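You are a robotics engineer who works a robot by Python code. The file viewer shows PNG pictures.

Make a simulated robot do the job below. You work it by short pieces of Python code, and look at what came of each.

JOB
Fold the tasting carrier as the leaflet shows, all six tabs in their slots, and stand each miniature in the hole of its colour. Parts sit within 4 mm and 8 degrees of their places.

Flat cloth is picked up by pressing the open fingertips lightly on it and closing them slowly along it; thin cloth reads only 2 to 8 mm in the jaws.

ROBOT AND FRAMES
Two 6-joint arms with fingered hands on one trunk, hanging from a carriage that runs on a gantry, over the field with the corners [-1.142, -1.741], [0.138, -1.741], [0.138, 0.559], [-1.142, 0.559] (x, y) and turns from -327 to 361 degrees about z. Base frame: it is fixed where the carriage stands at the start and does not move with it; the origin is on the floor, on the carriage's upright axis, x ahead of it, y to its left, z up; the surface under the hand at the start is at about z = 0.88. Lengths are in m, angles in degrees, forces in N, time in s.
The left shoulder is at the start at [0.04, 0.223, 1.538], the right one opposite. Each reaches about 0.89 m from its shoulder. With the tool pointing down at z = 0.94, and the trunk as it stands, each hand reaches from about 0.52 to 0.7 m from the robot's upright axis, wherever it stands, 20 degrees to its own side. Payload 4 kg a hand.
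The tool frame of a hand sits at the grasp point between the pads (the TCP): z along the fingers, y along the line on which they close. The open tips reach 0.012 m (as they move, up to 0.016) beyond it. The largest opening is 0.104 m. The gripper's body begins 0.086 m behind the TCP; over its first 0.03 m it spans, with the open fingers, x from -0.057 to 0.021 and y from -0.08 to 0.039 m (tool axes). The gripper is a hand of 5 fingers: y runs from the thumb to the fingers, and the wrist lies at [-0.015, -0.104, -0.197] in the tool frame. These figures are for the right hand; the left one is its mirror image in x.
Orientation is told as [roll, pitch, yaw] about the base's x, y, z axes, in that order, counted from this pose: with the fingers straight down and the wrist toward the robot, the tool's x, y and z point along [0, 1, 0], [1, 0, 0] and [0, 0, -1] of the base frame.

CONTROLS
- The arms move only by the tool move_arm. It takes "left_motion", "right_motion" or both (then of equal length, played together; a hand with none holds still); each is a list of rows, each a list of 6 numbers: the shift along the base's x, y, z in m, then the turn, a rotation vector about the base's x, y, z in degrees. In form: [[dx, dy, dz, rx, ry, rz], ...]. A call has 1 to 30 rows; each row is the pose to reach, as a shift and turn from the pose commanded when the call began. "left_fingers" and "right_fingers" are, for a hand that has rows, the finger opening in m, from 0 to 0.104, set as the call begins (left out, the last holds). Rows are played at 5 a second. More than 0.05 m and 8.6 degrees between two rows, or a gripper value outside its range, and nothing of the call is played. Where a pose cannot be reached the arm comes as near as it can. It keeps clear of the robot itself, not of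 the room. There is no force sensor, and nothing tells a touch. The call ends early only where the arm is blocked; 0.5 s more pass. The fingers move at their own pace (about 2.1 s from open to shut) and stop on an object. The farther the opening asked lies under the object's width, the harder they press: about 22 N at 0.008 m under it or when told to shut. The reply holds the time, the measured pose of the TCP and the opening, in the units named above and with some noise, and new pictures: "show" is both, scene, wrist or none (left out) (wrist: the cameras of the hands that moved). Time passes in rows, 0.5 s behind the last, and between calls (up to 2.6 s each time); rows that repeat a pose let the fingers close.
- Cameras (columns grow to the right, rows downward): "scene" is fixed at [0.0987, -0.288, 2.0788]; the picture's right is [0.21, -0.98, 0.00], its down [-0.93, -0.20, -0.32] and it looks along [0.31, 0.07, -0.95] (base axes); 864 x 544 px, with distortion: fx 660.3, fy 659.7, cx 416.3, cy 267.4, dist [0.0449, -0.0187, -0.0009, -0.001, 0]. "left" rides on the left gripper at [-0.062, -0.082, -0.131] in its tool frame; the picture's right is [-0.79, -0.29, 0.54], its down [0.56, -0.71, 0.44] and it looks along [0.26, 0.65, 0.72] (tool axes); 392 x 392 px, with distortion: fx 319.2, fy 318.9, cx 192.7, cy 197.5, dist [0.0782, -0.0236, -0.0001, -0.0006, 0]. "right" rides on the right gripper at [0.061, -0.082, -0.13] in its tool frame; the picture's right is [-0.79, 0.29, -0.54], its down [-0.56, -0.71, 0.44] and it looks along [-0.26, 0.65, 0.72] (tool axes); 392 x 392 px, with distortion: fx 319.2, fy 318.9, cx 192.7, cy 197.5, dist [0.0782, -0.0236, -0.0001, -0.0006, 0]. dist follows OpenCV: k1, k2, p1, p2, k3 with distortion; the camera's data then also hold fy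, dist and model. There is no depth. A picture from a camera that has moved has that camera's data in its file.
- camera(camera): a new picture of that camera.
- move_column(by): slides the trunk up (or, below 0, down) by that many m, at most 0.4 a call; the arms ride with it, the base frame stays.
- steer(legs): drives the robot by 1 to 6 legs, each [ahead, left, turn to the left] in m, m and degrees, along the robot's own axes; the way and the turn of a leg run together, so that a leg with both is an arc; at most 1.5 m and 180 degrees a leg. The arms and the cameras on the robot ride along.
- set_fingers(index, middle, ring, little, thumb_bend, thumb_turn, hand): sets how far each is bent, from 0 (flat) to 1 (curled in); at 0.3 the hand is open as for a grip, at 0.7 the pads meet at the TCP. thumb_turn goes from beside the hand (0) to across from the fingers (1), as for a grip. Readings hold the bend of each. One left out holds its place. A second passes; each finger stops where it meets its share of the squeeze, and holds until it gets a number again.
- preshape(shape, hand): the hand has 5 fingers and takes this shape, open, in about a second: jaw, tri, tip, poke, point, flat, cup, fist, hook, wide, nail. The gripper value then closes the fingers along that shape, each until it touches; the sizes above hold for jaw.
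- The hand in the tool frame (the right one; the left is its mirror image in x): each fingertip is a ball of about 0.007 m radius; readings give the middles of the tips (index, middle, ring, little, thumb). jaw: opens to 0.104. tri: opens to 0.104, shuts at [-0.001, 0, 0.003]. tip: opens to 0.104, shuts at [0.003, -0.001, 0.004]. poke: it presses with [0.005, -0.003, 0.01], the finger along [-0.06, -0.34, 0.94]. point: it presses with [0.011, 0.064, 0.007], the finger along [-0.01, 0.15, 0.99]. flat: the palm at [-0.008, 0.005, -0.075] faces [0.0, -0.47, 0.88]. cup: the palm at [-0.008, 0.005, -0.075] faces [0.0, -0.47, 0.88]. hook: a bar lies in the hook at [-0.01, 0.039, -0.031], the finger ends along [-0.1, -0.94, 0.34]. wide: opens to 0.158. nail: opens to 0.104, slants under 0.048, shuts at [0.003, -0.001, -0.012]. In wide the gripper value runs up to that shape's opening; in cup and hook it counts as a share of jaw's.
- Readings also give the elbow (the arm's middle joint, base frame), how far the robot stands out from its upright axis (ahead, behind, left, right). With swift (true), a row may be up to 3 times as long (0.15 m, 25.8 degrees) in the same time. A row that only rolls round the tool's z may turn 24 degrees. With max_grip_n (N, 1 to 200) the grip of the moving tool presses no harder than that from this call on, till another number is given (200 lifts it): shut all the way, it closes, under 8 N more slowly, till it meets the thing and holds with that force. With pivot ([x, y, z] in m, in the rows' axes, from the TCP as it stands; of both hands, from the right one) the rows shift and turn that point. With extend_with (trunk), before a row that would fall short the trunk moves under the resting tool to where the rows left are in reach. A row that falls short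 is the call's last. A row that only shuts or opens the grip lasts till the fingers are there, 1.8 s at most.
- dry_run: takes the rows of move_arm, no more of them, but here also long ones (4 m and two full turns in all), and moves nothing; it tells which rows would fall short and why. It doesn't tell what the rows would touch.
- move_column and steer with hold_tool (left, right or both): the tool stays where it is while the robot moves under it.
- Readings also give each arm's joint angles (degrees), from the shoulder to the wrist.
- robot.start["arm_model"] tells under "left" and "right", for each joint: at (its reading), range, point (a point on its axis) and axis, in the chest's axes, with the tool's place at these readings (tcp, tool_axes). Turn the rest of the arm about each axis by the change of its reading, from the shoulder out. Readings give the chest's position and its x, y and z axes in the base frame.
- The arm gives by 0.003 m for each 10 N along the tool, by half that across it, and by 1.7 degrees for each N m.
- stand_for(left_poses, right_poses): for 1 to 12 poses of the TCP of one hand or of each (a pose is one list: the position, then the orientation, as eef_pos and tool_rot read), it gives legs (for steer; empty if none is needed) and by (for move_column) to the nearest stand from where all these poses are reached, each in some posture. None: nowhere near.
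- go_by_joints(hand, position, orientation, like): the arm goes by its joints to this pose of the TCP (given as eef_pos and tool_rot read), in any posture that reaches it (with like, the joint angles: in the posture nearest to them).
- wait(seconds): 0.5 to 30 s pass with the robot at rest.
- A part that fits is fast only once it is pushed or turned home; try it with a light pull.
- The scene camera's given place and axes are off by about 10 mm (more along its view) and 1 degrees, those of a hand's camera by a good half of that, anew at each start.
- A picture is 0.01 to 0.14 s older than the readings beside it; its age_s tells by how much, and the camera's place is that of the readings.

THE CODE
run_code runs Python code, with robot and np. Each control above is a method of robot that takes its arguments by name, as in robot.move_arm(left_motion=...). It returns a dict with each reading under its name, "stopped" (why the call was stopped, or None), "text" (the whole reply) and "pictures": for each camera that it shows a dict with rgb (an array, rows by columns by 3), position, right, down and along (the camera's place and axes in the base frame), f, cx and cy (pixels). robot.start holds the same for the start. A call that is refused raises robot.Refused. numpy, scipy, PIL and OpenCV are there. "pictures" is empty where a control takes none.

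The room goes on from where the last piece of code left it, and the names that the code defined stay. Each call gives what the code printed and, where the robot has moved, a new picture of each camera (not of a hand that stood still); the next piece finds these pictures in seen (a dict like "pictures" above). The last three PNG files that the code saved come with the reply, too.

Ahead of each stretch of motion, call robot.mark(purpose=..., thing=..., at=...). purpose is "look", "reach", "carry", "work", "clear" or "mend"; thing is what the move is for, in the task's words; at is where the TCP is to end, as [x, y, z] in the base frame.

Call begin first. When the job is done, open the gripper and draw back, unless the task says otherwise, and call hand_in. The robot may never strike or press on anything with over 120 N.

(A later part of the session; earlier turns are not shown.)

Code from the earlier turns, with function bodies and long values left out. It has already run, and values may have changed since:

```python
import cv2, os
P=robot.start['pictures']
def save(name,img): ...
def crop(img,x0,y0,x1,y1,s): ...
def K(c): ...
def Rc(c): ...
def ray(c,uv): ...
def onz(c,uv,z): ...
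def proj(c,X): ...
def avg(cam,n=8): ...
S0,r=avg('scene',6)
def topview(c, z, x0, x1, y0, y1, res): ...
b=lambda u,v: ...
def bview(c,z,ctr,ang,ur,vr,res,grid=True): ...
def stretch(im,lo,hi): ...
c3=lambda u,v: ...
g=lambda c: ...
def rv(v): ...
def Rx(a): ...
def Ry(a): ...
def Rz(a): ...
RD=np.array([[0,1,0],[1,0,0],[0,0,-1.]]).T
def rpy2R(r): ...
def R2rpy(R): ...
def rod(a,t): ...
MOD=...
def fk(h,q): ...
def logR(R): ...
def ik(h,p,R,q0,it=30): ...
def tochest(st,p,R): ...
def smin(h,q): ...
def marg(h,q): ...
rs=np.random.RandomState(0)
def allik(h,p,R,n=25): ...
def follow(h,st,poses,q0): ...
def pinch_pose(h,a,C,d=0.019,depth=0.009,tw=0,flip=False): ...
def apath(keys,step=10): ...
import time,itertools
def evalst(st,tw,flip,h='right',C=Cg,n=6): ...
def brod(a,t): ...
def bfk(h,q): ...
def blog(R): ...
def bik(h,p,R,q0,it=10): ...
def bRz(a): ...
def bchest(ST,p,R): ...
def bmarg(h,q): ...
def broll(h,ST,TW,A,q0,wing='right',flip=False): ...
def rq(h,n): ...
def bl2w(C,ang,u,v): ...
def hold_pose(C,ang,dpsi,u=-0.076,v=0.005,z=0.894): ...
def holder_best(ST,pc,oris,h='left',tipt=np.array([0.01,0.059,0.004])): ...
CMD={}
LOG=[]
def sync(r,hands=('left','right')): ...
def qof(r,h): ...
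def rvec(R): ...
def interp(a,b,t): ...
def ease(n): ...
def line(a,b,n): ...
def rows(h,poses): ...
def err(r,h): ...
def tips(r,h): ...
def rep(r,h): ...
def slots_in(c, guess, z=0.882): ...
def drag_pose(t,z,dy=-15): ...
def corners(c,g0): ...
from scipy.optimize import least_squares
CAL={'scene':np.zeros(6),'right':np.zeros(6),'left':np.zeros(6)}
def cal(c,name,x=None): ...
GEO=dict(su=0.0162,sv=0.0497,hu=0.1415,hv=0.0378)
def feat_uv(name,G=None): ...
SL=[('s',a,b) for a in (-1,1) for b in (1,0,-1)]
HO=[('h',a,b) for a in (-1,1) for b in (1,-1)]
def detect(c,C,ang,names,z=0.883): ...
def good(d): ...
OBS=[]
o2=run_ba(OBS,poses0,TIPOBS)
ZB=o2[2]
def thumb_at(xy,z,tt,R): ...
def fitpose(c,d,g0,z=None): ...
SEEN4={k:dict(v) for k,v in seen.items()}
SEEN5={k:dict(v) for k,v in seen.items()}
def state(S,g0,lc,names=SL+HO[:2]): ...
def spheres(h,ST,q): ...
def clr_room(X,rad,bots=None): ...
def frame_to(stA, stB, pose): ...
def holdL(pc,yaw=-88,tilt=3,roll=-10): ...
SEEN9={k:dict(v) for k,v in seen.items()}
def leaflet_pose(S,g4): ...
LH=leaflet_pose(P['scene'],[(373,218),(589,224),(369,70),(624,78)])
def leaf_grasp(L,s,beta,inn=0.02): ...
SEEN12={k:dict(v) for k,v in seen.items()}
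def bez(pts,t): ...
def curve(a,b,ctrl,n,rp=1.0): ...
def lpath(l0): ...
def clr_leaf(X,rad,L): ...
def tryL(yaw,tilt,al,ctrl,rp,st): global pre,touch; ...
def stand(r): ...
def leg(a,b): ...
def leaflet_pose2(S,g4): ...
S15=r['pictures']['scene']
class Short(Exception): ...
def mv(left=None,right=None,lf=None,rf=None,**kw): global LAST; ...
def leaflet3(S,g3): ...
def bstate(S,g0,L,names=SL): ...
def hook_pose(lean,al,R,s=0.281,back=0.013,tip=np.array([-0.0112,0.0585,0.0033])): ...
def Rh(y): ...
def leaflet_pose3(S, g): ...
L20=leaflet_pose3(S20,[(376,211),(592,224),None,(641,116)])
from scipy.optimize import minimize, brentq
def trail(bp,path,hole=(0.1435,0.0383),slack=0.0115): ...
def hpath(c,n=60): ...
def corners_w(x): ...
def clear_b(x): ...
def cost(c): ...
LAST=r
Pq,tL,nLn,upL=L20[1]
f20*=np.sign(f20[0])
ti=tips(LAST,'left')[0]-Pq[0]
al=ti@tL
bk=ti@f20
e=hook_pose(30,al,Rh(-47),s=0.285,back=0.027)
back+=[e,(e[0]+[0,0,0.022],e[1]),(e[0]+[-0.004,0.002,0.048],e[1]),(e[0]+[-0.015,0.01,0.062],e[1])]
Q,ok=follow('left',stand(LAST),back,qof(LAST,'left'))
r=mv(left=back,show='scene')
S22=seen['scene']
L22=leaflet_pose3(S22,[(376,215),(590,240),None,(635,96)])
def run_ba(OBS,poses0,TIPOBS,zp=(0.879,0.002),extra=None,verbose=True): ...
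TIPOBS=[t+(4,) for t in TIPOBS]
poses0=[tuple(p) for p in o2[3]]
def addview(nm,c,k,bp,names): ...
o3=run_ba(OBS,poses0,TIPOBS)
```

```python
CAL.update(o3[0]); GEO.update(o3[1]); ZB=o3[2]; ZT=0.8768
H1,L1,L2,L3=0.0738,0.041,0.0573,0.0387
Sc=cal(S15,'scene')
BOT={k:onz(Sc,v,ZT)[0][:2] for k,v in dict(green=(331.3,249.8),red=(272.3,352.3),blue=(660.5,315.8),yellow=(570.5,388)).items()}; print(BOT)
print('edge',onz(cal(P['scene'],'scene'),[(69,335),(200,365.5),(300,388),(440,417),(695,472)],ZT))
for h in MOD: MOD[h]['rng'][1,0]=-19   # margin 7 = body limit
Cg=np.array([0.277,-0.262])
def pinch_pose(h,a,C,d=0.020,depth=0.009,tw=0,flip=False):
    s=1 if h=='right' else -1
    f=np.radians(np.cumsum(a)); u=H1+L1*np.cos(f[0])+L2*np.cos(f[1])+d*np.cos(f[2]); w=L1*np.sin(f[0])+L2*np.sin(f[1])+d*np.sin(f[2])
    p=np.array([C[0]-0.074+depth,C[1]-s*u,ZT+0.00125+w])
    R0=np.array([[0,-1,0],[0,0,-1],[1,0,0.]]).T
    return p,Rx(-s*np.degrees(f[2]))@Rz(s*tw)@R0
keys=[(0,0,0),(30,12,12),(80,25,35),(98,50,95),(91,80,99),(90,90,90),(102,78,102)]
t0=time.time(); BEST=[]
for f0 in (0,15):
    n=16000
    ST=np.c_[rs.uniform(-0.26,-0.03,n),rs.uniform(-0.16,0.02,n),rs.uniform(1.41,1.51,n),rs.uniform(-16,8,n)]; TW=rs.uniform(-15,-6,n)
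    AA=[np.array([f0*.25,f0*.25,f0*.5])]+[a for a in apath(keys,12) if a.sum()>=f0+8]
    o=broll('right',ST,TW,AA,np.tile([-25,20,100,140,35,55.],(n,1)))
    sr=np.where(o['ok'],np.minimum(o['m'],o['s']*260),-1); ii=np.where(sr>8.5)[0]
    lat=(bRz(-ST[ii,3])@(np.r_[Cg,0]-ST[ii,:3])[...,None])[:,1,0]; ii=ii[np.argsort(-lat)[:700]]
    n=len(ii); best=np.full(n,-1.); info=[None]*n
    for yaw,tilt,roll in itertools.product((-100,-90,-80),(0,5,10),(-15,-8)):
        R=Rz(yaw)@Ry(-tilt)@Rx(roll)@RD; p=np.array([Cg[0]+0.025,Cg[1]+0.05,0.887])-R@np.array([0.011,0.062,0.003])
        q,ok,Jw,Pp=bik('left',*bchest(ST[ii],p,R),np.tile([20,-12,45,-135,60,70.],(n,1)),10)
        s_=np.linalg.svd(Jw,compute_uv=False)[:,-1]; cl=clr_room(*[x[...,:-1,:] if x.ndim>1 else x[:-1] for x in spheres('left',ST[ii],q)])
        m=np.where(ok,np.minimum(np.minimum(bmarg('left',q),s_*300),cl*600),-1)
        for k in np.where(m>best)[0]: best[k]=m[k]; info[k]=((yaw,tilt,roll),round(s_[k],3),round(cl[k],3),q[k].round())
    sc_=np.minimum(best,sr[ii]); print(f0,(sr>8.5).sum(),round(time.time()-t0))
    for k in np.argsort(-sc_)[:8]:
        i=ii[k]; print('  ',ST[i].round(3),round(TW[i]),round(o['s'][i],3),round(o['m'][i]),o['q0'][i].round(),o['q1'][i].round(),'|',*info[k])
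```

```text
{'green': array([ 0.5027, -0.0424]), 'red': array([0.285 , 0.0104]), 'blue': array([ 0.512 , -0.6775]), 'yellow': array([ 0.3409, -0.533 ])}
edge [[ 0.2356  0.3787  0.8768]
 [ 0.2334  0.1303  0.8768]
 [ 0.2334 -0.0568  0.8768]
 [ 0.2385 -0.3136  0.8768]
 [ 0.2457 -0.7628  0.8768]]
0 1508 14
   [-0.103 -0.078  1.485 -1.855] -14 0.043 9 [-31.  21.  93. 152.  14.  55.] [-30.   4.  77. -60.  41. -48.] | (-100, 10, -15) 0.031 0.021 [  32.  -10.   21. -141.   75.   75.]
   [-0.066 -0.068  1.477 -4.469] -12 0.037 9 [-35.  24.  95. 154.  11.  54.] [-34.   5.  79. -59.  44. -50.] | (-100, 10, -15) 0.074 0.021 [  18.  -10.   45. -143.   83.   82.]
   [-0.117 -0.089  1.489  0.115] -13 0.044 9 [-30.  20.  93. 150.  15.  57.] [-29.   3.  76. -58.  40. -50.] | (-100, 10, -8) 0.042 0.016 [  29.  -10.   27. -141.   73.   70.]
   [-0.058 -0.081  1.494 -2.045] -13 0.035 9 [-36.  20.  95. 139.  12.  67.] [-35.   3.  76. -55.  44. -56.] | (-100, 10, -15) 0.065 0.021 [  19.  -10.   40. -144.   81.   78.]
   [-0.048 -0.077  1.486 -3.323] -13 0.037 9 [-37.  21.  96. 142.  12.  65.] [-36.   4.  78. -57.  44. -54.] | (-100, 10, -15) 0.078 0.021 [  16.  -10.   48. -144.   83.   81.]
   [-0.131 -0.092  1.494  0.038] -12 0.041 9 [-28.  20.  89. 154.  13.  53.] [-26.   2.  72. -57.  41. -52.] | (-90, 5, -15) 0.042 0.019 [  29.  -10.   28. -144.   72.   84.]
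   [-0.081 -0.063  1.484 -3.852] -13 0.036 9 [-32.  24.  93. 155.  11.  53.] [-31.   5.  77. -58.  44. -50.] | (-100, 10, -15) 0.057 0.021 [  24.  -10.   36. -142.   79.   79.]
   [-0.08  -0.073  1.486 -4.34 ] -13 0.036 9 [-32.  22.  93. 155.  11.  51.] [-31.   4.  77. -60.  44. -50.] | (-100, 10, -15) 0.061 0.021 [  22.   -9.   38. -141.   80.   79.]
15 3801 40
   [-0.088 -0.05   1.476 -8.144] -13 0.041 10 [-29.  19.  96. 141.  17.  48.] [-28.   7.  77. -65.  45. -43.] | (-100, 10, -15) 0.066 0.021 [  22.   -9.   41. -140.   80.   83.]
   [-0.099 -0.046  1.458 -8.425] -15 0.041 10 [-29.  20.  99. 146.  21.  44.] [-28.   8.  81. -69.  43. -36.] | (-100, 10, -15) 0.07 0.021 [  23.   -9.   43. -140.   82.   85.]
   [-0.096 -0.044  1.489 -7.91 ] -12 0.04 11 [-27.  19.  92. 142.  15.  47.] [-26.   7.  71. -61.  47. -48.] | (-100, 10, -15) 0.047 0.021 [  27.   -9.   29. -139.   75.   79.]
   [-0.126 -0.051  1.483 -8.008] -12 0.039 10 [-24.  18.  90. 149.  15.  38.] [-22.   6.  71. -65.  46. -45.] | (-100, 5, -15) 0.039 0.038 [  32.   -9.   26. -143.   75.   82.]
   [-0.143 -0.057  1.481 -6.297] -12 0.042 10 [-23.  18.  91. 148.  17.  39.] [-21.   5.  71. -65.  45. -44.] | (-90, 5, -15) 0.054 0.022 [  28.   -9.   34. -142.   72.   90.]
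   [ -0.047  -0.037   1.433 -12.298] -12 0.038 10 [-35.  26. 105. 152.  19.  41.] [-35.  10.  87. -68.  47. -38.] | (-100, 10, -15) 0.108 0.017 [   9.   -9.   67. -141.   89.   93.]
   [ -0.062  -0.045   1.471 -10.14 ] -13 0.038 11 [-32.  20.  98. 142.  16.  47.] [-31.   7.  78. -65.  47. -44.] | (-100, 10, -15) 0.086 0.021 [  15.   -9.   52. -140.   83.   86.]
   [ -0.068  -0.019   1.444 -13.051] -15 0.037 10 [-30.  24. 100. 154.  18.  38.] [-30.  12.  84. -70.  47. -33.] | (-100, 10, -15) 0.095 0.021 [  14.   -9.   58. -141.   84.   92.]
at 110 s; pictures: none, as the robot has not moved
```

```python
import inspect
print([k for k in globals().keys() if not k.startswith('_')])
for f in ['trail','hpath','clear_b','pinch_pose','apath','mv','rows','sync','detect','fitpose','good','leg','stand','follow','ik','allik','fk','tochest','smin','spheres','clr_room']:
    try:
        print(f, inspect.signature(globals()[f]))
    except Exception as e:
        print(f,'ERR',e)
save(seen['scene']['rgb'],'sc.png') if False else None
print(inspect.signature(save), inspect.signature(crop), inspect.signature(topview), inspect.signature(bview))
print(seen.keys())
```

```text
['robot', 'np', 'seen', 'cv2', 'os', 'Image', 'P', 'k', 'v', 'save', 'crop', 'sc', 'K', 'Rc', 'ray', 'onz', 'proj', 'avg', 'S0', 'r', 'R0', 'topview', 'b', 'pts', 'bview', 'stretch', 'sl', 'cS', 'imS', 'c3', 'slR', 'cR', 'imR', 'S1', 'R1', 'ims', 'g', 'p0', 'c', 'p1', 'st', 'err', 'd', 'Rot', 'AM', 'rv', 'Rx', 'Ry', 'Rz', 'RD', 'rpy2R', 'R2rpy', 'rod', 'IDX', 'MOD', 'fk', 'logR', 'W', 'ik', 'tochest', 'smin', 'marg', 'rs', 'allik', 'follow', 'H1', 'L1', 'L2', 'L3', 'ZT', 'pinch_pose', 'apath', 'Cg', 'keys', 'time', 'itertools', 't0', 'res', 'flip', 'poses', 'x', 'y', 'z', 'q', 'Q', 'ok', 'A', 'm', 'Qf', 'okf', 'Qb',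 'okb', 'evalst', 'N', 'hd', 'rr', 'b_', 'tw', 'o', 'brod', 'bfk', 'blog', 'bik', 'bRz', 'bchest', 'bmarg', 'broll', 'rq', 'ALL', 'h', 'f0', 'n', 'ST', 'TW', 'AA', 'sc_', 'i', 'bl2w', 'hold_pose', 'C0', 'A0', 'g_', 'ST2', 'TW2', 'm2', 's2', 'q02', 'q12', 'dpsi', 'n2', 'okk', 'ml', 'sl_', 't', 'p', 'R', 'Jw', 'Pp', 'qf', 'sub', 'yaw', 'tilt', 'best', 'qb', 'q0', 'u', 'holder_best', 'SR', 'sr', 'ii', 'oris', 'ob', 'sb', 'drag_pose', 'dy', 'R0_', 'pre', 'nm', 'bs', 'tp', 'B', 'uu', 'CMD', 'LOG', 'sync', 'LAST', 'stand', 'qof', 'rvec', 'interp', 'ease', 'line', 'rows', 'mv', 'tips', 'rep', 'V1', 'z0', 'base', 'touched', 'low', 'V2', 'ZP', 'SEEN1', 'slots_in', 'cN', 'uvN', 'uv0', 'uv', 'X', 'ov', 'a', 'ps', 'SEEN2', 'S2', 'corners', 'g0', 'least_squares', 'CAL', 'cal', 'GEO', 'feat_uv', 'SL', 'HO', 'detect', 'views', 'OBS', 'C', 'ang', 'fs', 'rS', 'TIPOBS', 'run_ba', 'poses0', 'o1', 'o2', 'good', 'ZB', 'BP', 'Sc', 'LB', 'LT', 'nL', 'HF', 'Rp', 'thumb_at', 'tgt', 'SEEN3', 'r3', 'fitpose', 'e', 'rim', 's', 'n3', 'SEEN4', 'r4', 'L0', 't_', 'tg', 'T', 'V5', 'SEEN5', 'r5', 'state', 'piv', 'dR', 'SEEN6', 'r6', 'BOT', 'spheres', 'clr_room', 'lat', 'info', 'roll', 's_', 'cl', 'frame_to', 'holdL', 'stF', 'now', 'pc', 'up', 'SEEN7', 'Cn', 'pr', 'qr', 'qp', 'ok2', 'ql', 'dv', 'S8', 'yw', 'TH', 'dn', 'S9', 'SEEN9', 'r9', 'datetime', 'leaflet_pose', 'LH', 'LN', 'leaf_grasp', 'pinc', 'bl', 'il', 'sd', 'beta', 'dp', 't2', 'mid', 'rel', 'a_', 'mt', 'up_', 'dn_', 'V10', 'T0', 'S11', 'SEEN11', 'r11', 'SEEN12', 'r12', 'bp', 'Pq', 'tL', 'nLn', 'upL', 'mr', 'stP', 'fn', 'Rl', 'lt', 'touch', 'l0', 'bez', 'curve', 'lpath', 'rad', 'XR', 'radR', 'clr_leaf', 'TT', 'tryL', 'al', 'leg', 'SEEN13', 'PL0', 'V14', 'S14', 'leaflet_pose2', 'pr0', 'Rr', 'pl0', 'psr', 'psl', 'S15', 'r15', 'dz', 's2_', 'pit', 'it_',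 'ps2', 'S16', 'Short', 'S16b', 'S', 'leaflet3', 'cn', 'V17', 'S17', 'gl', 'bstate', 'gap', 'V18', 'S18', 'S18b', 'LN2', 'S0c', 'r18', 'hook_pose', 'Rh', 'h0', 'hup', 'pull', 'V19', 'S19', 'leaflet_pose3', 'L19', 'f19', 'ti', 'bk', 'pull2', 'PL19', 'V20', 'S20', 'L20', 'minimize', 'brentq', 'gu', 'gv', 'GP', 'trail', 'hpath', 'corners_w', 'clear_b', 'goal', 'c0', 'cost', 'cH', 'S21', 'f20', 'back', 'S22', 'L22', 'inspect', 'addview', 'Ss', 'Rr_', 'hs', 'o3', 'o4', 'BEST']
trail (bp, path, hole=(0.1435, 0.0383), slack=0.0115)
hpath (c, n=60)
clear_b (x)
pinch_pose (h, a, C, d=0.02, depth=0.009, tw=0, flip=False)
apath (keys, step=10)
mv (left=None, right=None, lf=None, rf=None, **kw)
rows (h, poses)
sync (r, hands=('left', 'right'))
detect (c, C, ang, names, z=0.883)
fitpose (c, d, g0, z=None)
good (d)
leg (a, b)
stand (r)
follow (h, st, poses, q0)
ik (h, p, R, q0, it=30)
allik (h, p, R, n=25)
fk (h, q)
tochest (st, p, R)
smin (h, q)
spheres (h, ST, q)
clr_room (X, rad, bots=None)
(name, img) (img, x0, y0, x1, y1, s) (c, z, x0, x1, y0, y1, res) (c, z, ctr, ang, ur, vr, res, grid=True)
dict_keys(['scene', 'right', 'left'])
at 110 s; pictures: none, as the robot has not moved
```

```python
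print(GEO, SL, HO)
save('sc.png',seen['scene']['rgb'])
print(LAST.keys() if isinstance(LAST,dict) else type(LAST))
```

```text
{'su': np.float64(0.016422260022913165), 'sv': np.float64(0.05055478396391109), 'hu': np.float64(0.14400837009160644), 'hv': np.float64(0.03842273924092854)} [('s', -1, 1), ('s', -1, 0), ('s', -1, -1), ('s', 1, 1), ('s', 1, 0), ('s', 1, -1)] [('h', -1, 1), ('h', -1, -1), ('h', 1, 1), ('h', 1, -1)]
dict_keys(['stopped', 'text', 'time', 'left_eef_pos', 'left_tool_rot', 'left_opening', 'left_shape', 'left_bend', 'left_fingertips', 'left_joint angles', 'left_elbow', 'right_eef_pos', 'right_tool_rot', 'right_opening', 'right_shape', 'right_bend', 'right_fingertips', 'right_joint angles', 'right_elbow', "left joints allow a turn about the tool's z of", 'trunk travel left (down, up)', 'robot x, y, heading', 'stands out', 'chest position', 'chest axes', 'pictures'])
at 110 s; pictures: sc.png
```

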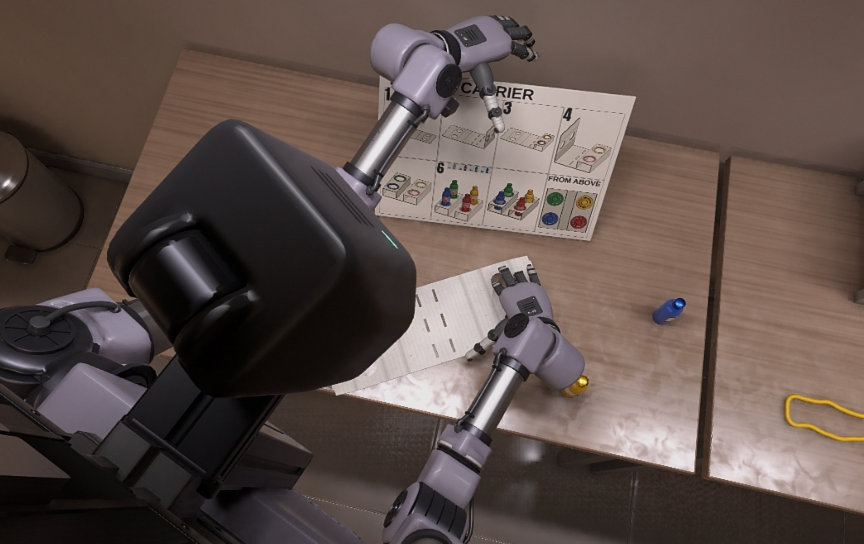

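```python
cS=cal(seen['scene'],'scene')
g=np.array([0.405,-0.275,-60.])
save('tv.png',topview(cS,ZB,0.15,0.70,-0.72,0.1,0.0008))
save('rc.png',cv2.resize(seen['right']['rgb'],None,fx=2,fy=2,interpolation=cv2.INTER_CUBIC))
save('lf.png',crop(S0['rgb'],370,60,650,250,4) if isinstance(S0,dict) else None)
print(LAST['text'])
```

```text
time: 110.5
left_eef_pos: [0.761, -0.2903, 1.1592]
left_tool_rot: [0.2, -22.3, -47.4]
left_opening: 0.1478
left_shape: fingers
left_bend: [0.3, 0.3, 0.3, 0.27, 0.08, 0.1]
left_fingertips: [[-0.0111, 0.0574, 0.0034], [0.0108, 0.0586, 0.0039], [0.0312, 0.0584, 0.0006], [0.0546, 0.0564, -0.0192], [-0.1052, -0.0501, -0.0751]]
left_joint angles: [44.8, -8.4, 0.0, 65.8, 16.7, -55.8, -25.4]
left_elbow: [0.3519, -0.0728, 1.2442]
right_eef_pos: [0.4548, -0.4065, 0.8829]
right_tool_rot: [-9.0, -7.6, 32.9]
right_opening: 0.1475
right_shape: fingers
right_bend: [0.3, 0.19, 0.37, 0.2, 0.03, 0.1]
right_fingertips: [[0.0112, 0.0577, 0.0026], [-0.0096, 0.0771, -0.0002], [-0.0297, 0.0506, 0.0001], [-0.0566, 0.0623, -0.0237], [0.1037, -0.0496, -0.0743]]
right_joint angles: [8.7, -10.5, 0.0, 80.0, 24.4, -57.4, -65.7]
right_elbow: [0.0621, -0.318, 1.1322]
left joints allow a turn about the tool's z of: [50.0, -100.0]
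trunk travel left (down, up): [-0.638, 0.162]
robot x, y, heading: [0.0071, -0.1217, -21.6]
stands out: [0.835, 0.094, 0.286, 0.288]
chest position: [0.0092, -0.1241, 1.4647]
chest axes: [[0.9309, -0.3654, 0.0004], [0.3654, 0.9309, 0.0002], [-0.0005, 0.0, 1.0]]
at 110 s; pictures: tv.png, rc.png, lf.png
```

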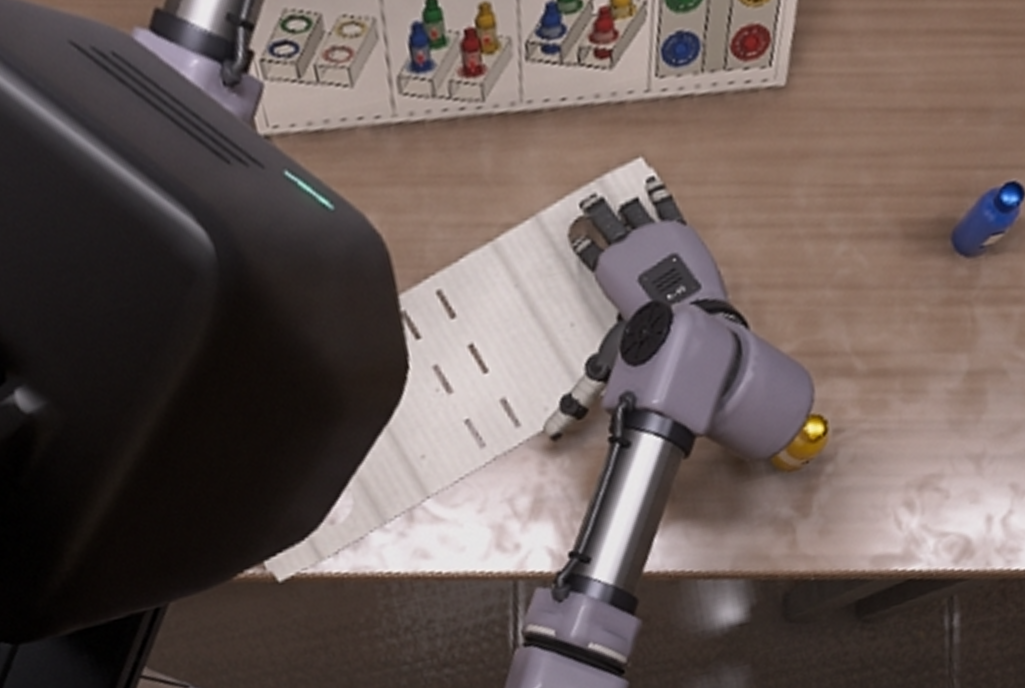

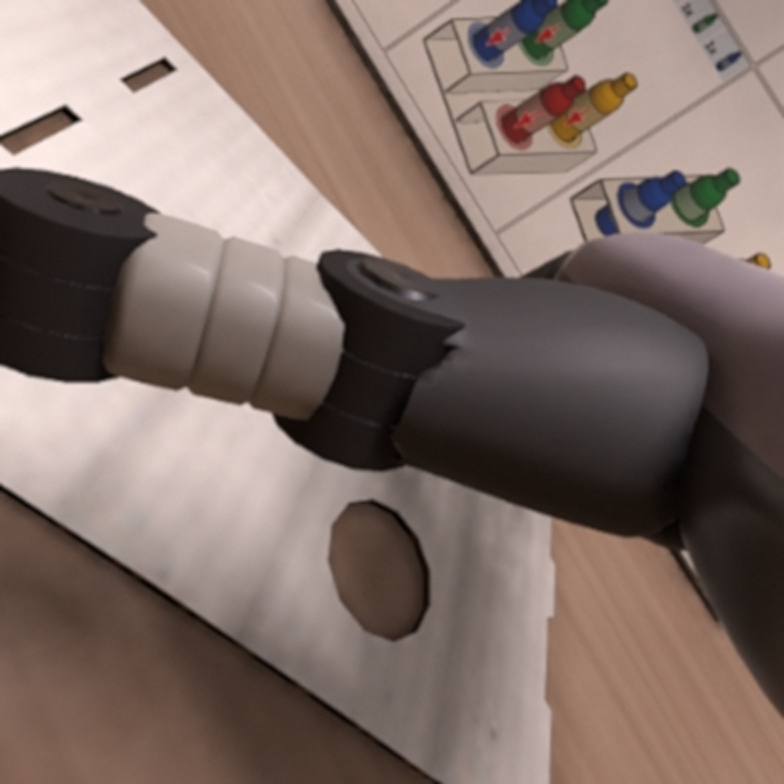

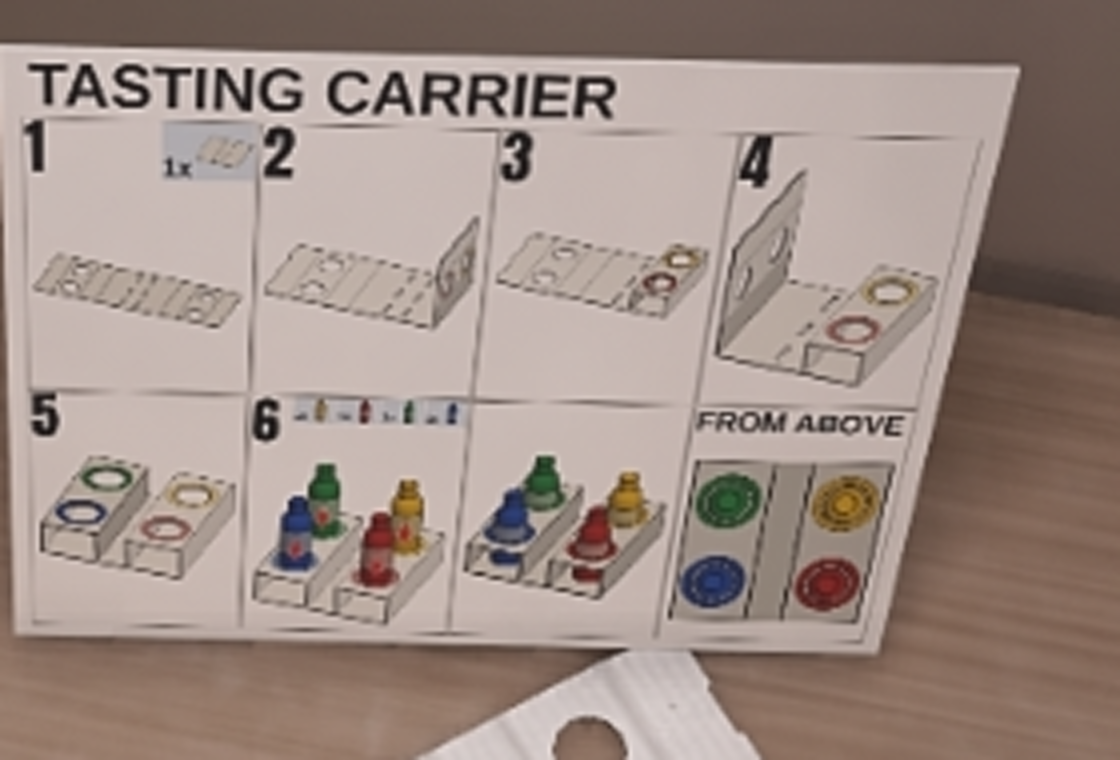

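```python
g=np.array([0.405,-0.275,-60.])
for it in range(3):
    d=good(detect(cS,g,g[2],SL,ZB)); 
    print(d.keys())
    g,e=fitpose(cS,d,g); print(g,e)
print('hole',bl2w(g,g[2],0.144,0.0384),'index tip',tips(LAST,'right').round(4))
print(corners_w(g) if callable(corners_w) else '')
print(BOT,Cg)
print(MOD['right']['rng'],MOD['left']['rng'])
```

```text
dict_keys([('s', -1, 0), ('s', -1, -1), ('s', 1, 1), ('s', 1, 0), ('s', 1, -1)])
[  0.4053  -0.2679 -59.3076] 0.32547986938674667
dict_keys([('s', -1, 0), ('s', -1, -1), ('s', 1, 1), ('s', 1, 0), ('s', 1, -1)])
[  0.4053  -0.2679 -59.3194] 0.3428530363219773
dict_keys([('s', -1, 0), ('s', -1, -1), ('s', 1, 1), ('s', 1, 0), ('s', 1, -1)])
[  0.4053  -0.2679 -59.3205] 0.35609881776849095
hole [ 0.5118 -0.3722] index tip [[ 0.4975 -0.3662  0.8862]
 [ 0.5239 -0.373   0.8948]
 [ 0.5123 -0.4042  0.8941]
 [ 0.5314 -0.4191  0.9231]
 [ 0.3452 -0.3416  0.933 ]]
[[ 0.5774 -0.4111]
 [ 0.4484 -0.4877]
 [ 0.2331 -0.1247]
 [ 0.3621 -0.0482]]
{'green': array([ 0.5027, -0.0424]), 'red': array([0.285 , 0.0104]), 'blue': array([ 0.512 , -0.6775]), 'yellow': array([ 0.3409, -0.533 ])} [ 0.277 -0.262]
[[ -66.  170.]
 [ -19.  147.]
 [   2.  144.]
 [-164.  164.]
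 [-115.  115.]
 [-172.  172.]] [[ -66.  170.]
 [ -19.  147.]
 [   2.  144.]
 [-164.  164.]
 [-115.  115.]
 [-172.  172.]]
at 110 s; pictures: none, as the robot has not moved
```

```python
bp=g.copy()
tip_tool=np.array([0.0112,0.0575,0.003])
print('cmd',CMD['right'][0],R2rpy(CMD['right'][1]), CMD['right'][0]+CMD['right'][1]@tip_tool)
HF=(CMD['right'][0]+CMD['right'][1]@tip_tool)[:2]
goal=np.array([0.277,-0.262,-90.])
def cost(c):
    P_=hpath(c,50); T=trail(bp,P_); e=T[-1]-goal
    L=np.linalg.norm(np.diff(np.array(P_),axis=0),axis=1).sum()
    cl=min(clear_b(x) for x in T[::3])
    return (e[0]*1000)**2+(e[1]*1000)**2+(e[2]*3)**2+300*L+(max(0,0.02-cl)*1000)**2
c0=np.array([0.43,-0.33,0.36,-0.36,0.302,-0.408])
o=minimize(cost,c0,method='Nelder-Mead',options=dict(maxfev=500,xatol=1e-3,fatol=0.1,initial_simplex=np.vstack([c0,c0+0.02*np.eye(6)])))
cH=o.x; P_=np.array(hpath(cH,50)); T=trail(bp,P_)
print(cH,o.fun)
for i in list(range(0,50,5))+[49]: print(P_[i].round(3),T[i].round(3),round(clear_b(T[i]),3),corners_w(T[i])[:,0].min().round(3))
```

```text
cmd [ 0.453  -0.4074  0.8806] [-9. -7. 33.] [ 0.4956 -0.3672  0.883 ]
[ 0.6289 -0.213   0.3074 -0.4271  0.3066 -0.404 ] 277.3692504807111
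[ 0.496 -0.367] [  0.401  -0.266 -59.865] 0.07 0.231
[ 0.523 -0.331] [  0.401  -0.248 -53.544] 0.05 0.216
[ 0.527 -0.314] [  0.403  -0.24  -49.875] 0.04 0.209
[ 0.512 -0.312] [  0.399  -0.235 -49.172] 0.033 0.204
[ 0.484 -0.321] [  0.378  -0.228 -52.575] 0.019 0.19
[ 0.447 -0.338] [  0.354  -0.228 -60.412] 0.014 0.184
[ 0.407 -0.359] [  0.331  -0.233 -69.624] 0.017 0.188
[ 0.368 -0.38 ] [  0.312  -0.241 -78.725] 0.025 0.197
[ 0.335 -0.396] [  0.298  -0.251 -86.397] 0.034 0.21
[ 0.313 -0.405] [  0.288  -0.257 -91.261] 0.04 0.209
[ 0.307 -0.404] [  0.286  -0.258 -92.442] 0.041 0.202
at 110 s; pictures: none, as the robot has not moved
```

```python
def path2(c1,c2,e,n=60): return np.array([bez([HF,np.array(c1),np.array(c2),np.array(e)],t) for t in np.linspace(0,1,n)])
for c1,c2,e in [((0.43,-0.38),(0.37,-0.395),(0.302,-0.408)),
                ((0.44,-0.32),(0.36,-0.33),(0.302,-0.408)),
                ((0.45,-0.29),(0.36,-0.32),(0.305,-0.412)),
                ((0.46,-0.28),(0.36,-0.30),(0.305,-0.415)),
                ((0.47,-0.27),(0.37,-0.30),(0.305,-0.42)),
                ((0.45,-0.29),(0.34,-0.29),(0.305,-0.42))]:
    P_=path2(c1,c2,e); T=trail(bp,P_)
    print(c1,c2,e,T[-1].round(3),'minclear',round(min(clear_b(x) for x in T),3),'minx',min(corners_w(x)[:,0].min() for x in T).round(3),'len',np.linalg.norm(np.diff(P_,axis=0),axis=1).sum().round(3))
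```

```text
(0.43, -0.38) (0.37, -0.395) (0.302, -0.408) [  0.298  -0.258 -98.85 ] minclear 0.036 minx 0.191 len 0.198
(0.44, -0.32) (0.36, -0.33) (0.302, -0.408) [  0.286  -0.253 -95.914] minclear -0.002 minx 0.19 len 0.224
(0.45, -0.29) (0.36, -0.32) (0.305, -0.412) [  0.284  -0.257 -94.158] minclear -0.013 minx 0.177 len 0.243
(0.46, -0.28) (0.36, -0.3) (0.305, -0.415) [  0.281  -0.259 -93.399] minclear -0.016 minx 0.167 len 0.26
(0.47, -0.27) (0.37, -0.3) (0.305, -0.42) [  0.281  -0.265 -93.359] minclear -0.016 minx 0.163 len 0.269
(0.45, -0.29) (0.34, -0.29) (0.305, -0.42) [  0.281  -0.263 -94.088] minclear -0.016 minx 0.169 len 0.265
at 110 s; pictures: none, as the robot has not moved
```

```python
def inB(B,pose):
    Rb=Rz(B[2]+90); return Rb@pose[0]+np.array([B[0],B[1],0]),Rb@pose[1]
def pinch(B,h,a,d=0.020,depth=0.009,tw=-13): return inB(B,pinch_pose(h,a,(0,0),d,depth,tw))
def standB(B,s=(-0.367,0.212,1.476,-8)):
    p=Rz(B[2]+90)@np.array([s[0],s[1],0]); return (B[0]+p[0],B[1]+p[1],s[2],s[3]+B[2]+90)
Bx=np.array([0.296,-0.258,-98.5]); stF=standB(Bx); print(np.round(stF,3))
np.set_printoptions(precision=3,suppress=True,linewidth=160)
A_=apath(keys)[1:]
ps=[pinch(Bx,'right',a) for a in A_]
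q0,ok=ik('right',*tochest(stF,*ps[0]),np.array([-29,19,96,141,17,48.]),40)
Q,ok=follow('right',stF,ps,q0); print(ok)
X,rad=spheres('right',np.tile(stF,(len(Q),1)),Q); cl=clr_room(X,rad)
for a,q,c_,p in zip(A_,Q,cl,ps): print(a.round(0),q.round(0),round(smin('right',q),3),round(c_,3),p[0])
# hook path
Rh=CMD['right'][1]
P_=path2((0.43,-0.372),(0.37,-0.39),(0.302,-0.408),12)
hp=[(np.r_[f,0.883]-Rh@tip_tool,Rh) for f in P_]
qh,ok=ik('right',*tochest(stF,*hp[0]),qof(LAST,'right'),40)
Qh,ok=follow('right',stF,hp,qh); print(ok); X,rad=spheres('right',np.tile(stF,(len(Qh),1)),Qh); print(np.c_[Qh.round(0),clr_room(X,rad)])
```

```text
[ -0.036   0.006   1.476 -16.5  ]
True
[5. 2. 2.] [-29.  22.  95. 154.  15.  43.] 0.046 0.058 [ 0.203 -0.438  0.892]
[10.  4.  4.] [-30.  18.  99. 139.  20.  47.] 0.05 0.059 [ 0.204 -0.435  0.905]
[15.  6.  6.] [-31.  14. 101. 125.  23.  48.] 0.048 0.059 [ 0.204 -0.431  0.918]
[20.  8.  8.] [-31.  10. 102. 110.  25.  50.] 0.045 0.06 [ 0.205 -0.426  0.931]
[25. 10. 10.] [-31.   5. 101.  94.  27.  53.] 0.041 0.062 [ 0.206 -0.419  0.942]
[30. 12. 12.] [-30.   0.  99.  77.  29.  58.] 0.04 0.065 [ 0.208 -0.41   0.953]
[36. 13. 15.] [-29.  -4.  95.  59.  34.  64.] 0.048 0.068 [ 0.209 -0.4    0.963]
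[41. 15. 17.] [-28.  -6.  90.  46.  40.  66.] 0.062 0.072 [ 0.211 -0.389  0.972]
[47. 16. 20.] [-26.  -8.  85.  36.  48.  67.] 0.075 0.076 [ 0.212 -0.377  0.979]
[52. 18. 22.] [-24.  -8.  80.  29.  55.  65.] 0.082 0.08 [ 0.214 -0.365  0.984]
[58. 19. 25.] [-23.  -9.  74.  23.  62.  62.] 0.083 0.085 [ 0.216 -0.352  0.988]
[63. 21. 27.] [-21.  -8.  69.  18.  69.  57.] 0.08 0.085 [ 0.218 -0.338  0.99 ]
[69. 22. 30.] [-19.  -8.  63.  13.  76.  52.] 0.077 0.079 [ 0.22  -0.325  0.991]
[74. 24. 32.] [-17.  -7.  58.   8.  82.  47.] 0.072 0.073 [ 0.222 -0.312  0.99 ]
[80. 25. 35.] [-15.  -6.  53.   3.  88.  40.] 0.067 0.067 [ 0.224 -0.299  0.987]
[82. 27. 40.] [-13.  -5.  49.  -1.  92.  34.] 0.063 0.062 [ 0.225 -0.292  0.983]
[83. 30. 46.] [-12.  -4.  46.  -6.  95.  27.] 0.059 0.058 [ 0.226 -0.286  0.979]
[85. 32. 51.] [-11.  -2.  44. -11.  97.  20.] 0.058 0.055 [ 0.227 -0.28   0.974]
[87. 34. 57.] [-11.  -1.  43. -16.  97.  13.] 0.058 0.053 [ 0.228 -0.275  0.969]
[88. 36. 62.] [-12.   1.  44. -21.  96.   6.] 0.06 0.052 [ 0.228 -0.271  0.964]
[90. 39. 68.] [-13.   2.  46. -25.  94.  -1.] 0.064 0.051 [ 0.229 -0.267  0.958]
[91. 41. 73.] [-15.   3.  49. -29.  90.  -7.] 0.068 0.051 [ 0.229 -0.264  0.953]
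[93. 43. 79.] [-16.   4.  52. -33.  86. -13.] 0.074 0.052 [ 0.23  -0.262  0.947]
[95. 45. 84.] [-18.   5.  56. -37.  81. -18.] 0.079 0.053 [ 0.23  -0.26   0.942]
[96. 48. 90.] [-20.   6.  61. -41.  76. -23.] 0.085 0.054 [ 0.23  -0.259  0.936]
[98. 50. 95.] [-22.   7.  65. -45.  70. -27.] 0.09 0.056 [ 0.23  -0.259  0.931]
[96. 60. 96.] [-24.   8.  68. -49.  65. -31.] 0.093 0.056 [ 0.23  -0.26   0.923]
[93. 70. 98.] [-25.   8.  71. -53.  59. -35.] 0.094 0.057 [ 0.23  -0.262  0.916]
[91. 80. 99.] [-26.   8.  73. -57.  53. -39.] 0.092 0.057 [ 0.229 -0.265  0.908]
[90. 90. 90.] [-25.   8.  71. -57.  54. -40.] 0.091 0.053 [ 0.229 -0.265  0.899]
[96. 84. 96.] [-27.   7.  74. -60.  50. -42.] 0.088 0.051 [ 0.23  -0.263  0.899]
[102.  78. 102.] [-28.   7.  77. -64.  45. -44.] 0.083 0.049 [ 0.23  -0.26   0.899]
True
[[ 22.      8.     60.     45.    -53.    -71.      0.027]
 [ 19.      9.     65.     45.    -54.    -70.      0.027]
 [ 16.     10.     69.     46.    -55.    -69.      0.027]
 [ 13.     11.     73.     47.    -55.    -68.      0.027]
 [ 10.     13.     76.     48.    -55.    -68.      0.027]
 [  7.     14.     79.     49.    -55.    -67.      0.027]
 [  4.     16.     82.     51.    -55.    -67.      0.027]
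 [  1.     18.     84.     53.    -55.    -66.      0.027]
 [ -1.     20.     86.     55.    -54.    -66.      0.027]
 [ -4.     22.     89.     57.    -53.    -66.      0.027]
 [ -7.     24.     90.     59.    -51.    -66.      0.028]
 [-10.     27.     92.     62.    -50.    -66.      0.035]]
at 110 s; pictures: none, as the robot has not moved
```

```python
stF=(-0.036,0.006,1.476,-16.5)
tiptL=np.array([0.0,0.058,0.0035])
cands=[]
for yw in range(-130,-39,10):
  for pit in (-30,-20,-10,0,10):
    for rl in (-25,-15,-5,5):
      for (u,v) in ((-0.05,0.025),(-0.05,0.0),(-0.06,0.045)):
        cands.append((yw,pit,rl,u,v))
cands=np.array(cands,float); n=len(cands)
Rs=np.array([Rz(c[0])@Ry(c[1])@Rx(c[2])@RD for c in cands]); 
Ps=np.array([np.r_[bl2w(Bx,Bx[2],c[3],c[4]),0.888] for c in cands])-Rs@tiptL
STn=np.tile(stF,(n,1))
for nm,sd in (('flip',[22,-9,41,-140,80,83.]),('nat',[30,-9,50,40,-70,-80.])):
    q,ok,Jw,Pp=bik('left',*bchest(STn,Ps,Rs),np.tile(sd,(n,1)),25)
    X,rad=spheres('left',STn,q); cl=clr_room(X[:,:-1],rad[:-1]); s_=np.linalg.svd(Jw,compute_uv=False)[:,-1]
    m=np.minimum(bmarg('left',q),(q[:,1]+12.5)*1.5)
    sc_=np.where(ok,np.minimum(np.minimum(m,s_*300),cl*500),-9)
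    print(nm,ok.sum())
    for i in np.argsort(-sc_)[:10]: print(cands[i],q[i].round(0),round(s_[i],3),round(cl[i],3),round(sc_[i],1))
```

```text
flip 334
[-110.     -20.       5.      -0.06     0.045] [  16.   -6.   43. -124.   69.   61.] 0.073 0.019 9.4
[-90.    -10.    -25.     -0.06    0.045] [  22.   -6.   37. -131.   74.   95.] 0.061 0.024 9.2
[-90.    -20.    -25.     -0.05    0.025] [  21.   -6.   30. -120.   72.   82.] 0.051 0.018 8.9
[-80.    -10.    -25.     -0.06    0.045] [  14.   -7.   49. -130.   70.  103.] 0.081 0.027 8.7
[-100.     -20.     -15.      -0.05     0.025] [  21.   -7.   33. -124.   73.   75.] 0.056 0.022 8.5
[-110.     -20.      -5.      -0.05     0.025] [  21.   -7.   35. -127.   73.   66.] 0.059 0.024 7.9
[-100.     -10.     -15.      -0.06     0.045] [  22.   -7.   40. -136.   75.   87.] 0.067 0.03 7.9
[-120.     -20.       5.      -0.05     0.025] [  22.   -7.   34. -127.   74.   55.] 0.059 0.023 7.7
[-90.    -20.    -25.     -0.06    0.045] [  26.   -5.   22. -118.   71.   79.] 0.037 0.015 7.5
[-90.    -10.    -15.     -0.06    0.045] [  14.   -8.   52. -135.   71.   95.] 0.085 0.032 7.5
nat 119
[-100.     -30.      -5.      -0.06     0.045] [  17.  -10.   53.   60.  -75. -100.] 0.062 0.01 3.6
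[-110.     -30.       5.      -0.06     0.045] [  19.  -10.   52.   60.  -76. -110.] 0.059 0.018 3.6
[-100.     -30.     -15.      -0.05     0.025] [ 24. -11.  40.  60. -79. -98.] 0.038 0.01 2.7
[-100.     -30.     -15.      -0.06     0.045] [  33.   -9.   25.   64.  -76. -105.] 0.008 0.004 2.0
[-110.     -30.      -5.      -0.05     0.025] [  25.  -11.   40.   58.  -80. -107.] 0.038 0.013 1.9
[-120.     -30.       5.      -0.05     0.025] [  27.  -11.   37.   58.  -80. -117.] 0.032 0.006 1.8
[-90.    -20.    -25.     -0.06    0.045] [ 22. -12.  48.  52. -80. -79.] 0.055 0.015 1.4
[-90.    -30.    -15.     -0.06    0.045] [ 16. -10.  53.  62. -74. -91.] 0.061 0.003 1.4
[-90.    -30.    -25.     -0.05    0.025] [ 24. -10.  38.  65. -78. -92.] 0.032 0.002 1.2
[-110.     -30.      -5.      -0.06     0.045] [  34.   -9.   24.   62.  -77. -113.] 0.008 0.002 1.2
at 110 s; pictures: none, as the robot has not moved
```

```python
RH=Rz(-100)@Ry(-12)@Rx(-15)@RD
def holdpose(B,u=-0.055,v=0.035,z=0.888,R=None):
    R=RH if R is None else R
    return np.r_[bl2w(B,B[2],u,v),z]-R@tiptL,R
for dz in (0,0.04,0.08):
    hp_=holdpose(Bx,z=0.888+dz); q,ok=ik('left',*tochest(stF,*hp_),np.array([22,-7,40,-136,75,87.]),40); print(dz,hp_[0],q.round(0),ok)
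qa=qof(LAST,'left'); qb_=q
Qs=np.array([qa+(qb_-qa)*t for t in np.linspace(0,1,11)])
X,rad=spheres('left',np.tile(stF,(11,1)),Qs)
for q_,x_,c_ in zip(Qs,X,clr_room(X,rad)):
    p,R,_,_=fk('left',q_); pw=Rz(stF[3])@p+np.array(stF[:3]); print(q_.round(0),pw,R2rpy(Rz(stF[3])@R).round(0),round(c_,3),x_[:,0].max().round(3))
```

```text
0 [ 0.35  -0.152  0.879] [  21.   -8.   41. -134.   75.   85.] True
0.04 [ 0.35  -0.152  0.919] [  17.   -8.   54. -137.   81.   92.] True
0.08 [ 0.35  -0.152  0.959] [  16.   -9.   64. -138.   87.   98.] True
[ 45.  -8.  66.  17. -56. -25.] [ 0.726 -0.096  1.171] [  0. -22. -42.] 0.225 0.731
[ 42.  -8.  66.   1. -41. -13.] [ 0.762 -0.054  1.179] [  5. -29. -30.] 0.213 0.75
[ 39.  -8.  65. -14. -27.  -1.] [ 0.781 -0.027  1.204] [ 10. -40. -25.] 0.202 0.752
[ 36.  -9.  65. -30. -13.  12.] [ 0.781 -0.024  1.235] [ 17. -51. -29.] 0.189 0.737
[ 33.  -9.  65. -45.   1.  24.] [ 0.762 -0.049  1.26 ] [ 28. -60. -44.] 0.17 0.709
[ 30.  -9.  65. -61.  16.  36.] [ 0.724 -0.095  1.264] [ 42. -62. -67.] 0.153 0.671
[ 27.  -9.  65. -76.  30.  49.] [ 0.669 -0.149  1.238] [ 47. -58. -85.] 0.137 0.628
[ 24.  -9.  65. -91.  44.  61.] [ 0.599 -0.194  1.182] [ 39. -50. -95.] 0.118 0.573
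[  21.   -9.   64. -107.   59.   73.] [ 0.519 -0.213  1.106] [ 23. -41. -98.] 0.097 0.511
[  18.   -9.   64. -122.   73.   86.] [ 0.433 -0.199  1.026] [  4. -28. -99.] 0.08 0.464
[  16.   -9.   64. -138.   87.   98.] [ 0.35  -0.152  0.959] [ -15.  -12. -100.] 0.07 0.444
at 110 s; pictures: none, as the robot has not moved
```

```python
cur=(LAST['robot x, y, heading'][0],LAST['robot x, y, heading'][1],1.465,LAST['robot x, y, heading'][2])
lg=leg(cur,stF); print(lg)
robot.mark(purpose='carry',thing='tasting carrier blank',at=[0.26,-0.449,0.88])
old=CMD['right']
r=robot.steer(legs=[lg],hold_tool='right'); LAST=r; LOG.append(r)
print(r['stopped'],r['robot x, y, heading'],stand(r)); rep(r,'right'); rep(r,'left')
print(r['text'][:1500])
```

```text
[-0.08244721078659978, 0.10667406297464396, 5.100000000000001]
None [-0.03, 0.0051, -16.5] (-0.0315, 0.0058, 1.4648, np.float64(-16.475875356026524))
t 114.4 right [0.455, -0.4068, 0.8828] [-9.0, -7.6, 32.9] err [ 2.   0.6  2.2  0.3 -0.5 -0.1] open 0.1475 q [20.9, 8.1, 0.0, 63.8, 44.2, -54.5, -69.1] tipz [0.886 0.895 0.894 0.923 0.933]
t 114.4 left [0.7306, -0.0962, 1.1594] [0.1, -22.2, -42.3] err [-30.1 194.3   0.3  -0.1  -0.2   4.7] open 0.1478 q [44.7, -8.4, 0.0, 65.9, 16.6, -55.8, -25.4] tipz [1.178 1.178 1.181 1.199 1.21 ]
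time: 114.4
left_eef_pos: [0.7306, -0.0962, 1.1594]
left_tool_rot: [0.1, -22.2, -42.3]
left_opening: 0.1478
left_shape: fingers
left_bend: [0.3, 0.3, 0.3, 0.27, 0.08, 0.1]
left_fingertips: [[-0.0111, 0.0574, 0.0034], [0.0108, 0.0586, 0.0039], [0.0312, 0.0584, 0.0006], [0.0546, 0.0564, -0.0192], [-0.1052, -0.0501, -0.0751]]
left_joint angles: [44.7, -8.4, 0.0, 65.9, 16.6, -55.8, -25.4]
left_elbow: [0.3066, 0.0831, 1.2466]
right_eef_pos: [0.455, -0.4068, 0.8828]
right_tool_rot: [-9.0, -7.6, 32.9]
right_opening: 0.1475
right_shape: fingers
right_bend: [0.3, 0.19, 0.37, 0.2, 0.03, 0.1]
right_fingertips: [[0.0112, 0.0577, 0.0026], [-0.0096, 0.0771, -0.0002], [-0.0297, 0.0506, 0.0001], [-0.0566, 0.0623, -0.0237], [0.1037, -0.0496, -0.0743]]
right_joint angles: [20.9, 8.1, 0.0, 63.8, 44.2, -54.5, -69.1]
right_elbow: [0.0742, -0.3076, 1.1578]
trunk travel left (down, up): [-0.638, 0.162]
robot x, y, heading: [-0.03, 0.0051, -16.5]
stands out: [0.835, 0.094, 0.286, 0.402]
chest position: [-0.0315, 0.0058, 1.4648]
chest axes: [[0.9589, -0.2836, 0.0002], [0.2836, 0.9589, -0.0003], [-0.0001, 0.0003, 1.0]]
at 114 s; pictures: scene, left
```

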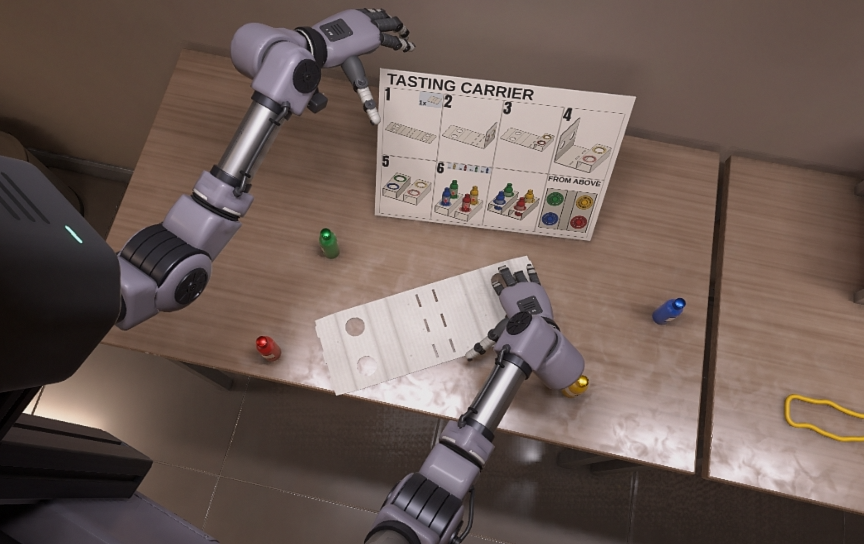

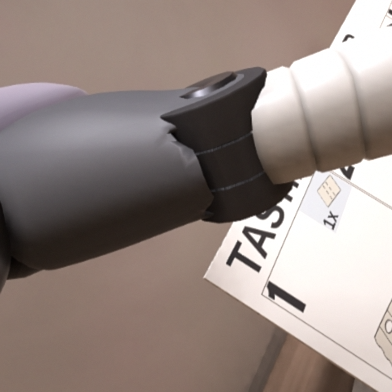

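```python
sync(LAST,['left']); CMD['right']=old
stN=stand(LAST)
cS=cal(seen['scene'],'scene'); S23=seen['scene']
d=good(detect(cS,bp,bp[2],SL+HO[:2],ZB)); bp,e=fitpose(cS,d,bp); print(list(d),bp,e)
def fkw(h,st,q):
    p,R,_,_=fk(h,q); return Rz(st[3])@p+np.array(st[:3]),Rz(st[3])@R
lt=fkw('left',stN,np.array([22,-6,84,17,-50,-25.])); print(lt[0],R2rpy(lt[1]))
Rh=CMD['right'][1]; zt=0.881
P_=[bez([HF+[0.004,-0.002],np.array((0.43,-0.368)),np.array((0.37,-0.385)),np.array((0.301,-0.408))],t) for t in np.r_[0,ease(13)]]
T=trail(bp,np.array([bez([HF,np.array((0.43,-0.368)),np.array((0.37,-0.385)),np.array((0.301,-0.408))],t) for t in np.linspace(0,1,50)])); print(T[-1],min(clear_b(x) for x in T))
hp=[(np.r_[f,zt]-Rh@tip_tool,Rh) for f in P_]
lp=line(CMD['left'],lt,len(hp)); Q,ok=follow('left',stN,lp,qof(LAST,'left')); print(ok,Q[:,1].min())
robot.mark(purpose='carry',thing='tasting carrier blank',at=[float(x) for x in hp[-1][0]])
r=mv(left=lp,right=hp); rep(r,'right'); rep(r,'left')
```

```text
[('s', -1, 1), ('s', -1, 0), ('s', -1, -1), ('s', 1, 1), ('s', 1, 0), ('s', 1, -1), ('h', -1, 1)] [  0.405  -0.268 -59.392] 0.37325584166669756
[ 0.653 -0.027  1.051] [ -0.46  -22.921 -36.76 ]
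[  0.295  -0.257 -98.59 ] 0.031654009382693846
True -8.459035953548582
t 117.7 right [0.266, -0.4458, 0.8814] [-9.0, -8.0, 33.0] err [ 7.6  2.5  2.7  0.5 -0.8  0. ] open 0.1485 q [-11.1, 27.9, 0.0, 94.6, 62.1, -49.4, -64.6] tipz [0.887 0.894 0.893 0.922 0.931]
t 117.7 left [0.6643, -0.0284, 1.075] [-1.3, -27.9, -35.6] err [11.8 -1.4 24.  -3.6 -3.6  0.8] open 0.1651 q [21.8, -5.3, 0.0, 86.0, 19.7, -47.3, -24.9] tipz [1.149 1.099 1.101 1.117 1.12 ]
at 118 s; pictures: scene, right, left
```

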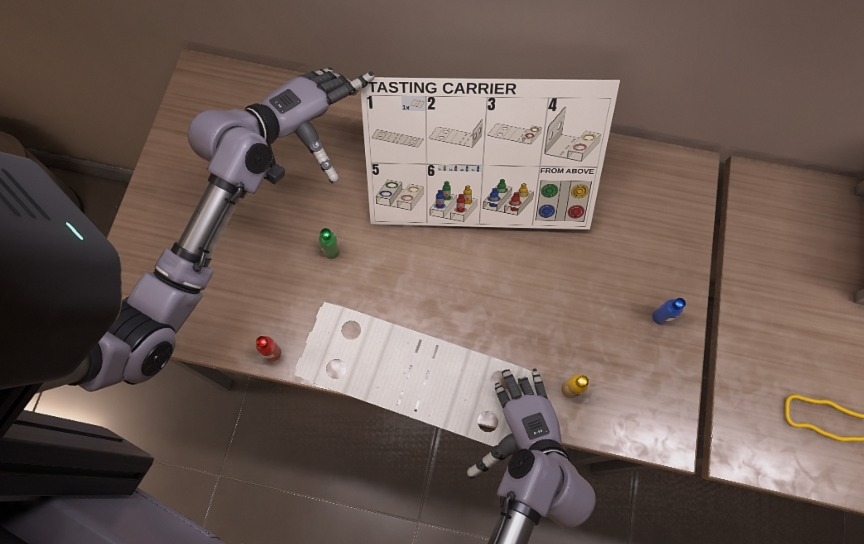

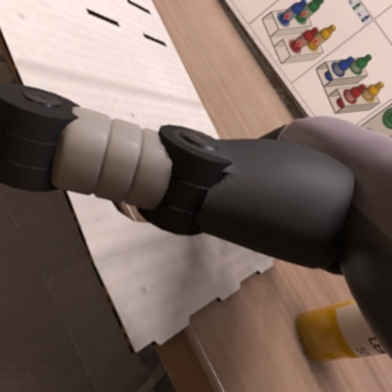

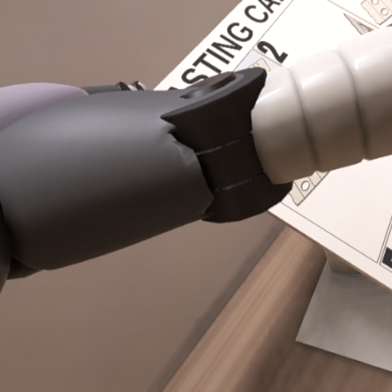

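```python
S24=seen['scene']; cS=cal(S24,'scene')
print(LAST['text'][:900]); print(tips(LAST,'left'))
print(L22)
save('a.png',crop(S24['rgb'],300,40,660,260,3)); save('b.png',crop(S23['rgb'],300,40,660,260,3)); save('c.png',cv2.resize(seen['left']['rgb'],None,fx=2,fy=2,interpolation=cv2.INTER_CUBIC))
```

```text
time: 117.7
left_eef_pos: [0.6643, -0.0284, 1.075]
left_tool_rot: [-1.3, -27.9, -35.6]
left_opening: 0.1651
left_shape: fingers
left_bend: [0.0, 0.3, 0.3, 0.27, 0.07, 0.1]
left_fingertips: [[-0.0155, 0.1008, -0.0306], [0.0108, 0.0586, 0.0039], [0.0312, 0.0584, 0.0006], [0.0546, 0.0564, -0.0192], [-0.1052, -0.0501, -0.0751]]
left_joint angles: [21.8, -5.3, 0.0, 86.0, 19.7, -47.3, -24.9]
left_elbow: [0.212, 0.1302, 1.1598]
right_eef_pos: [0.266, -0.4458, 0.8814]
right_tool_rot: [-9.0, -8.0, 33.0]
right_opening: 0.1485
right_shape: fingers
right_bend: [0.28, 0.19, 0.37, 0.2, 0.03, 0.1]
right_fingertips: [[0.0107, 0.0615, 0.0015], [-0.0096, 0.0771, -0.0002], [-0.0297, 0.0506, 0.0001], [-0.0566, 0.0623, -0.0237], [0.1037, -0.0496, -0.0743]]
right_joint angles: [-11.1, 27.9, 0.0, 94.6, 62.1, -49.4, -64.6]
right_elbow: [-0.1316, -0.3674, 1.158]
left joints allow a turn about the tool's z of: [1
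[[ 0.716 -0.084  1.15 ]
 [ 0.714 -0.051  1.099]
 [ 0.725 -0.033  1.101]
 [ 0.73  -0.008  1.117]
 [ 0.539 -0.066  1.12 ]]
(array([ 0.61 , -0.316,  5.373, 30.361]), (array([[ 0.591, -0.106,  0.883],
       [ 0.63 , -0.526,  0.883],
       [ 0.743, -0.091,  1.144],
       [ 0.783, -0.512,  1.144]]), array([ 0.094, -0.996,  0.   ]), array([0.996, 0.094, 0.   ]), array([0.503, 0.047, 0.863])), np.float64(0.18460923104544236))
at 118 s; pictures: a.png, b.png, c.png
```

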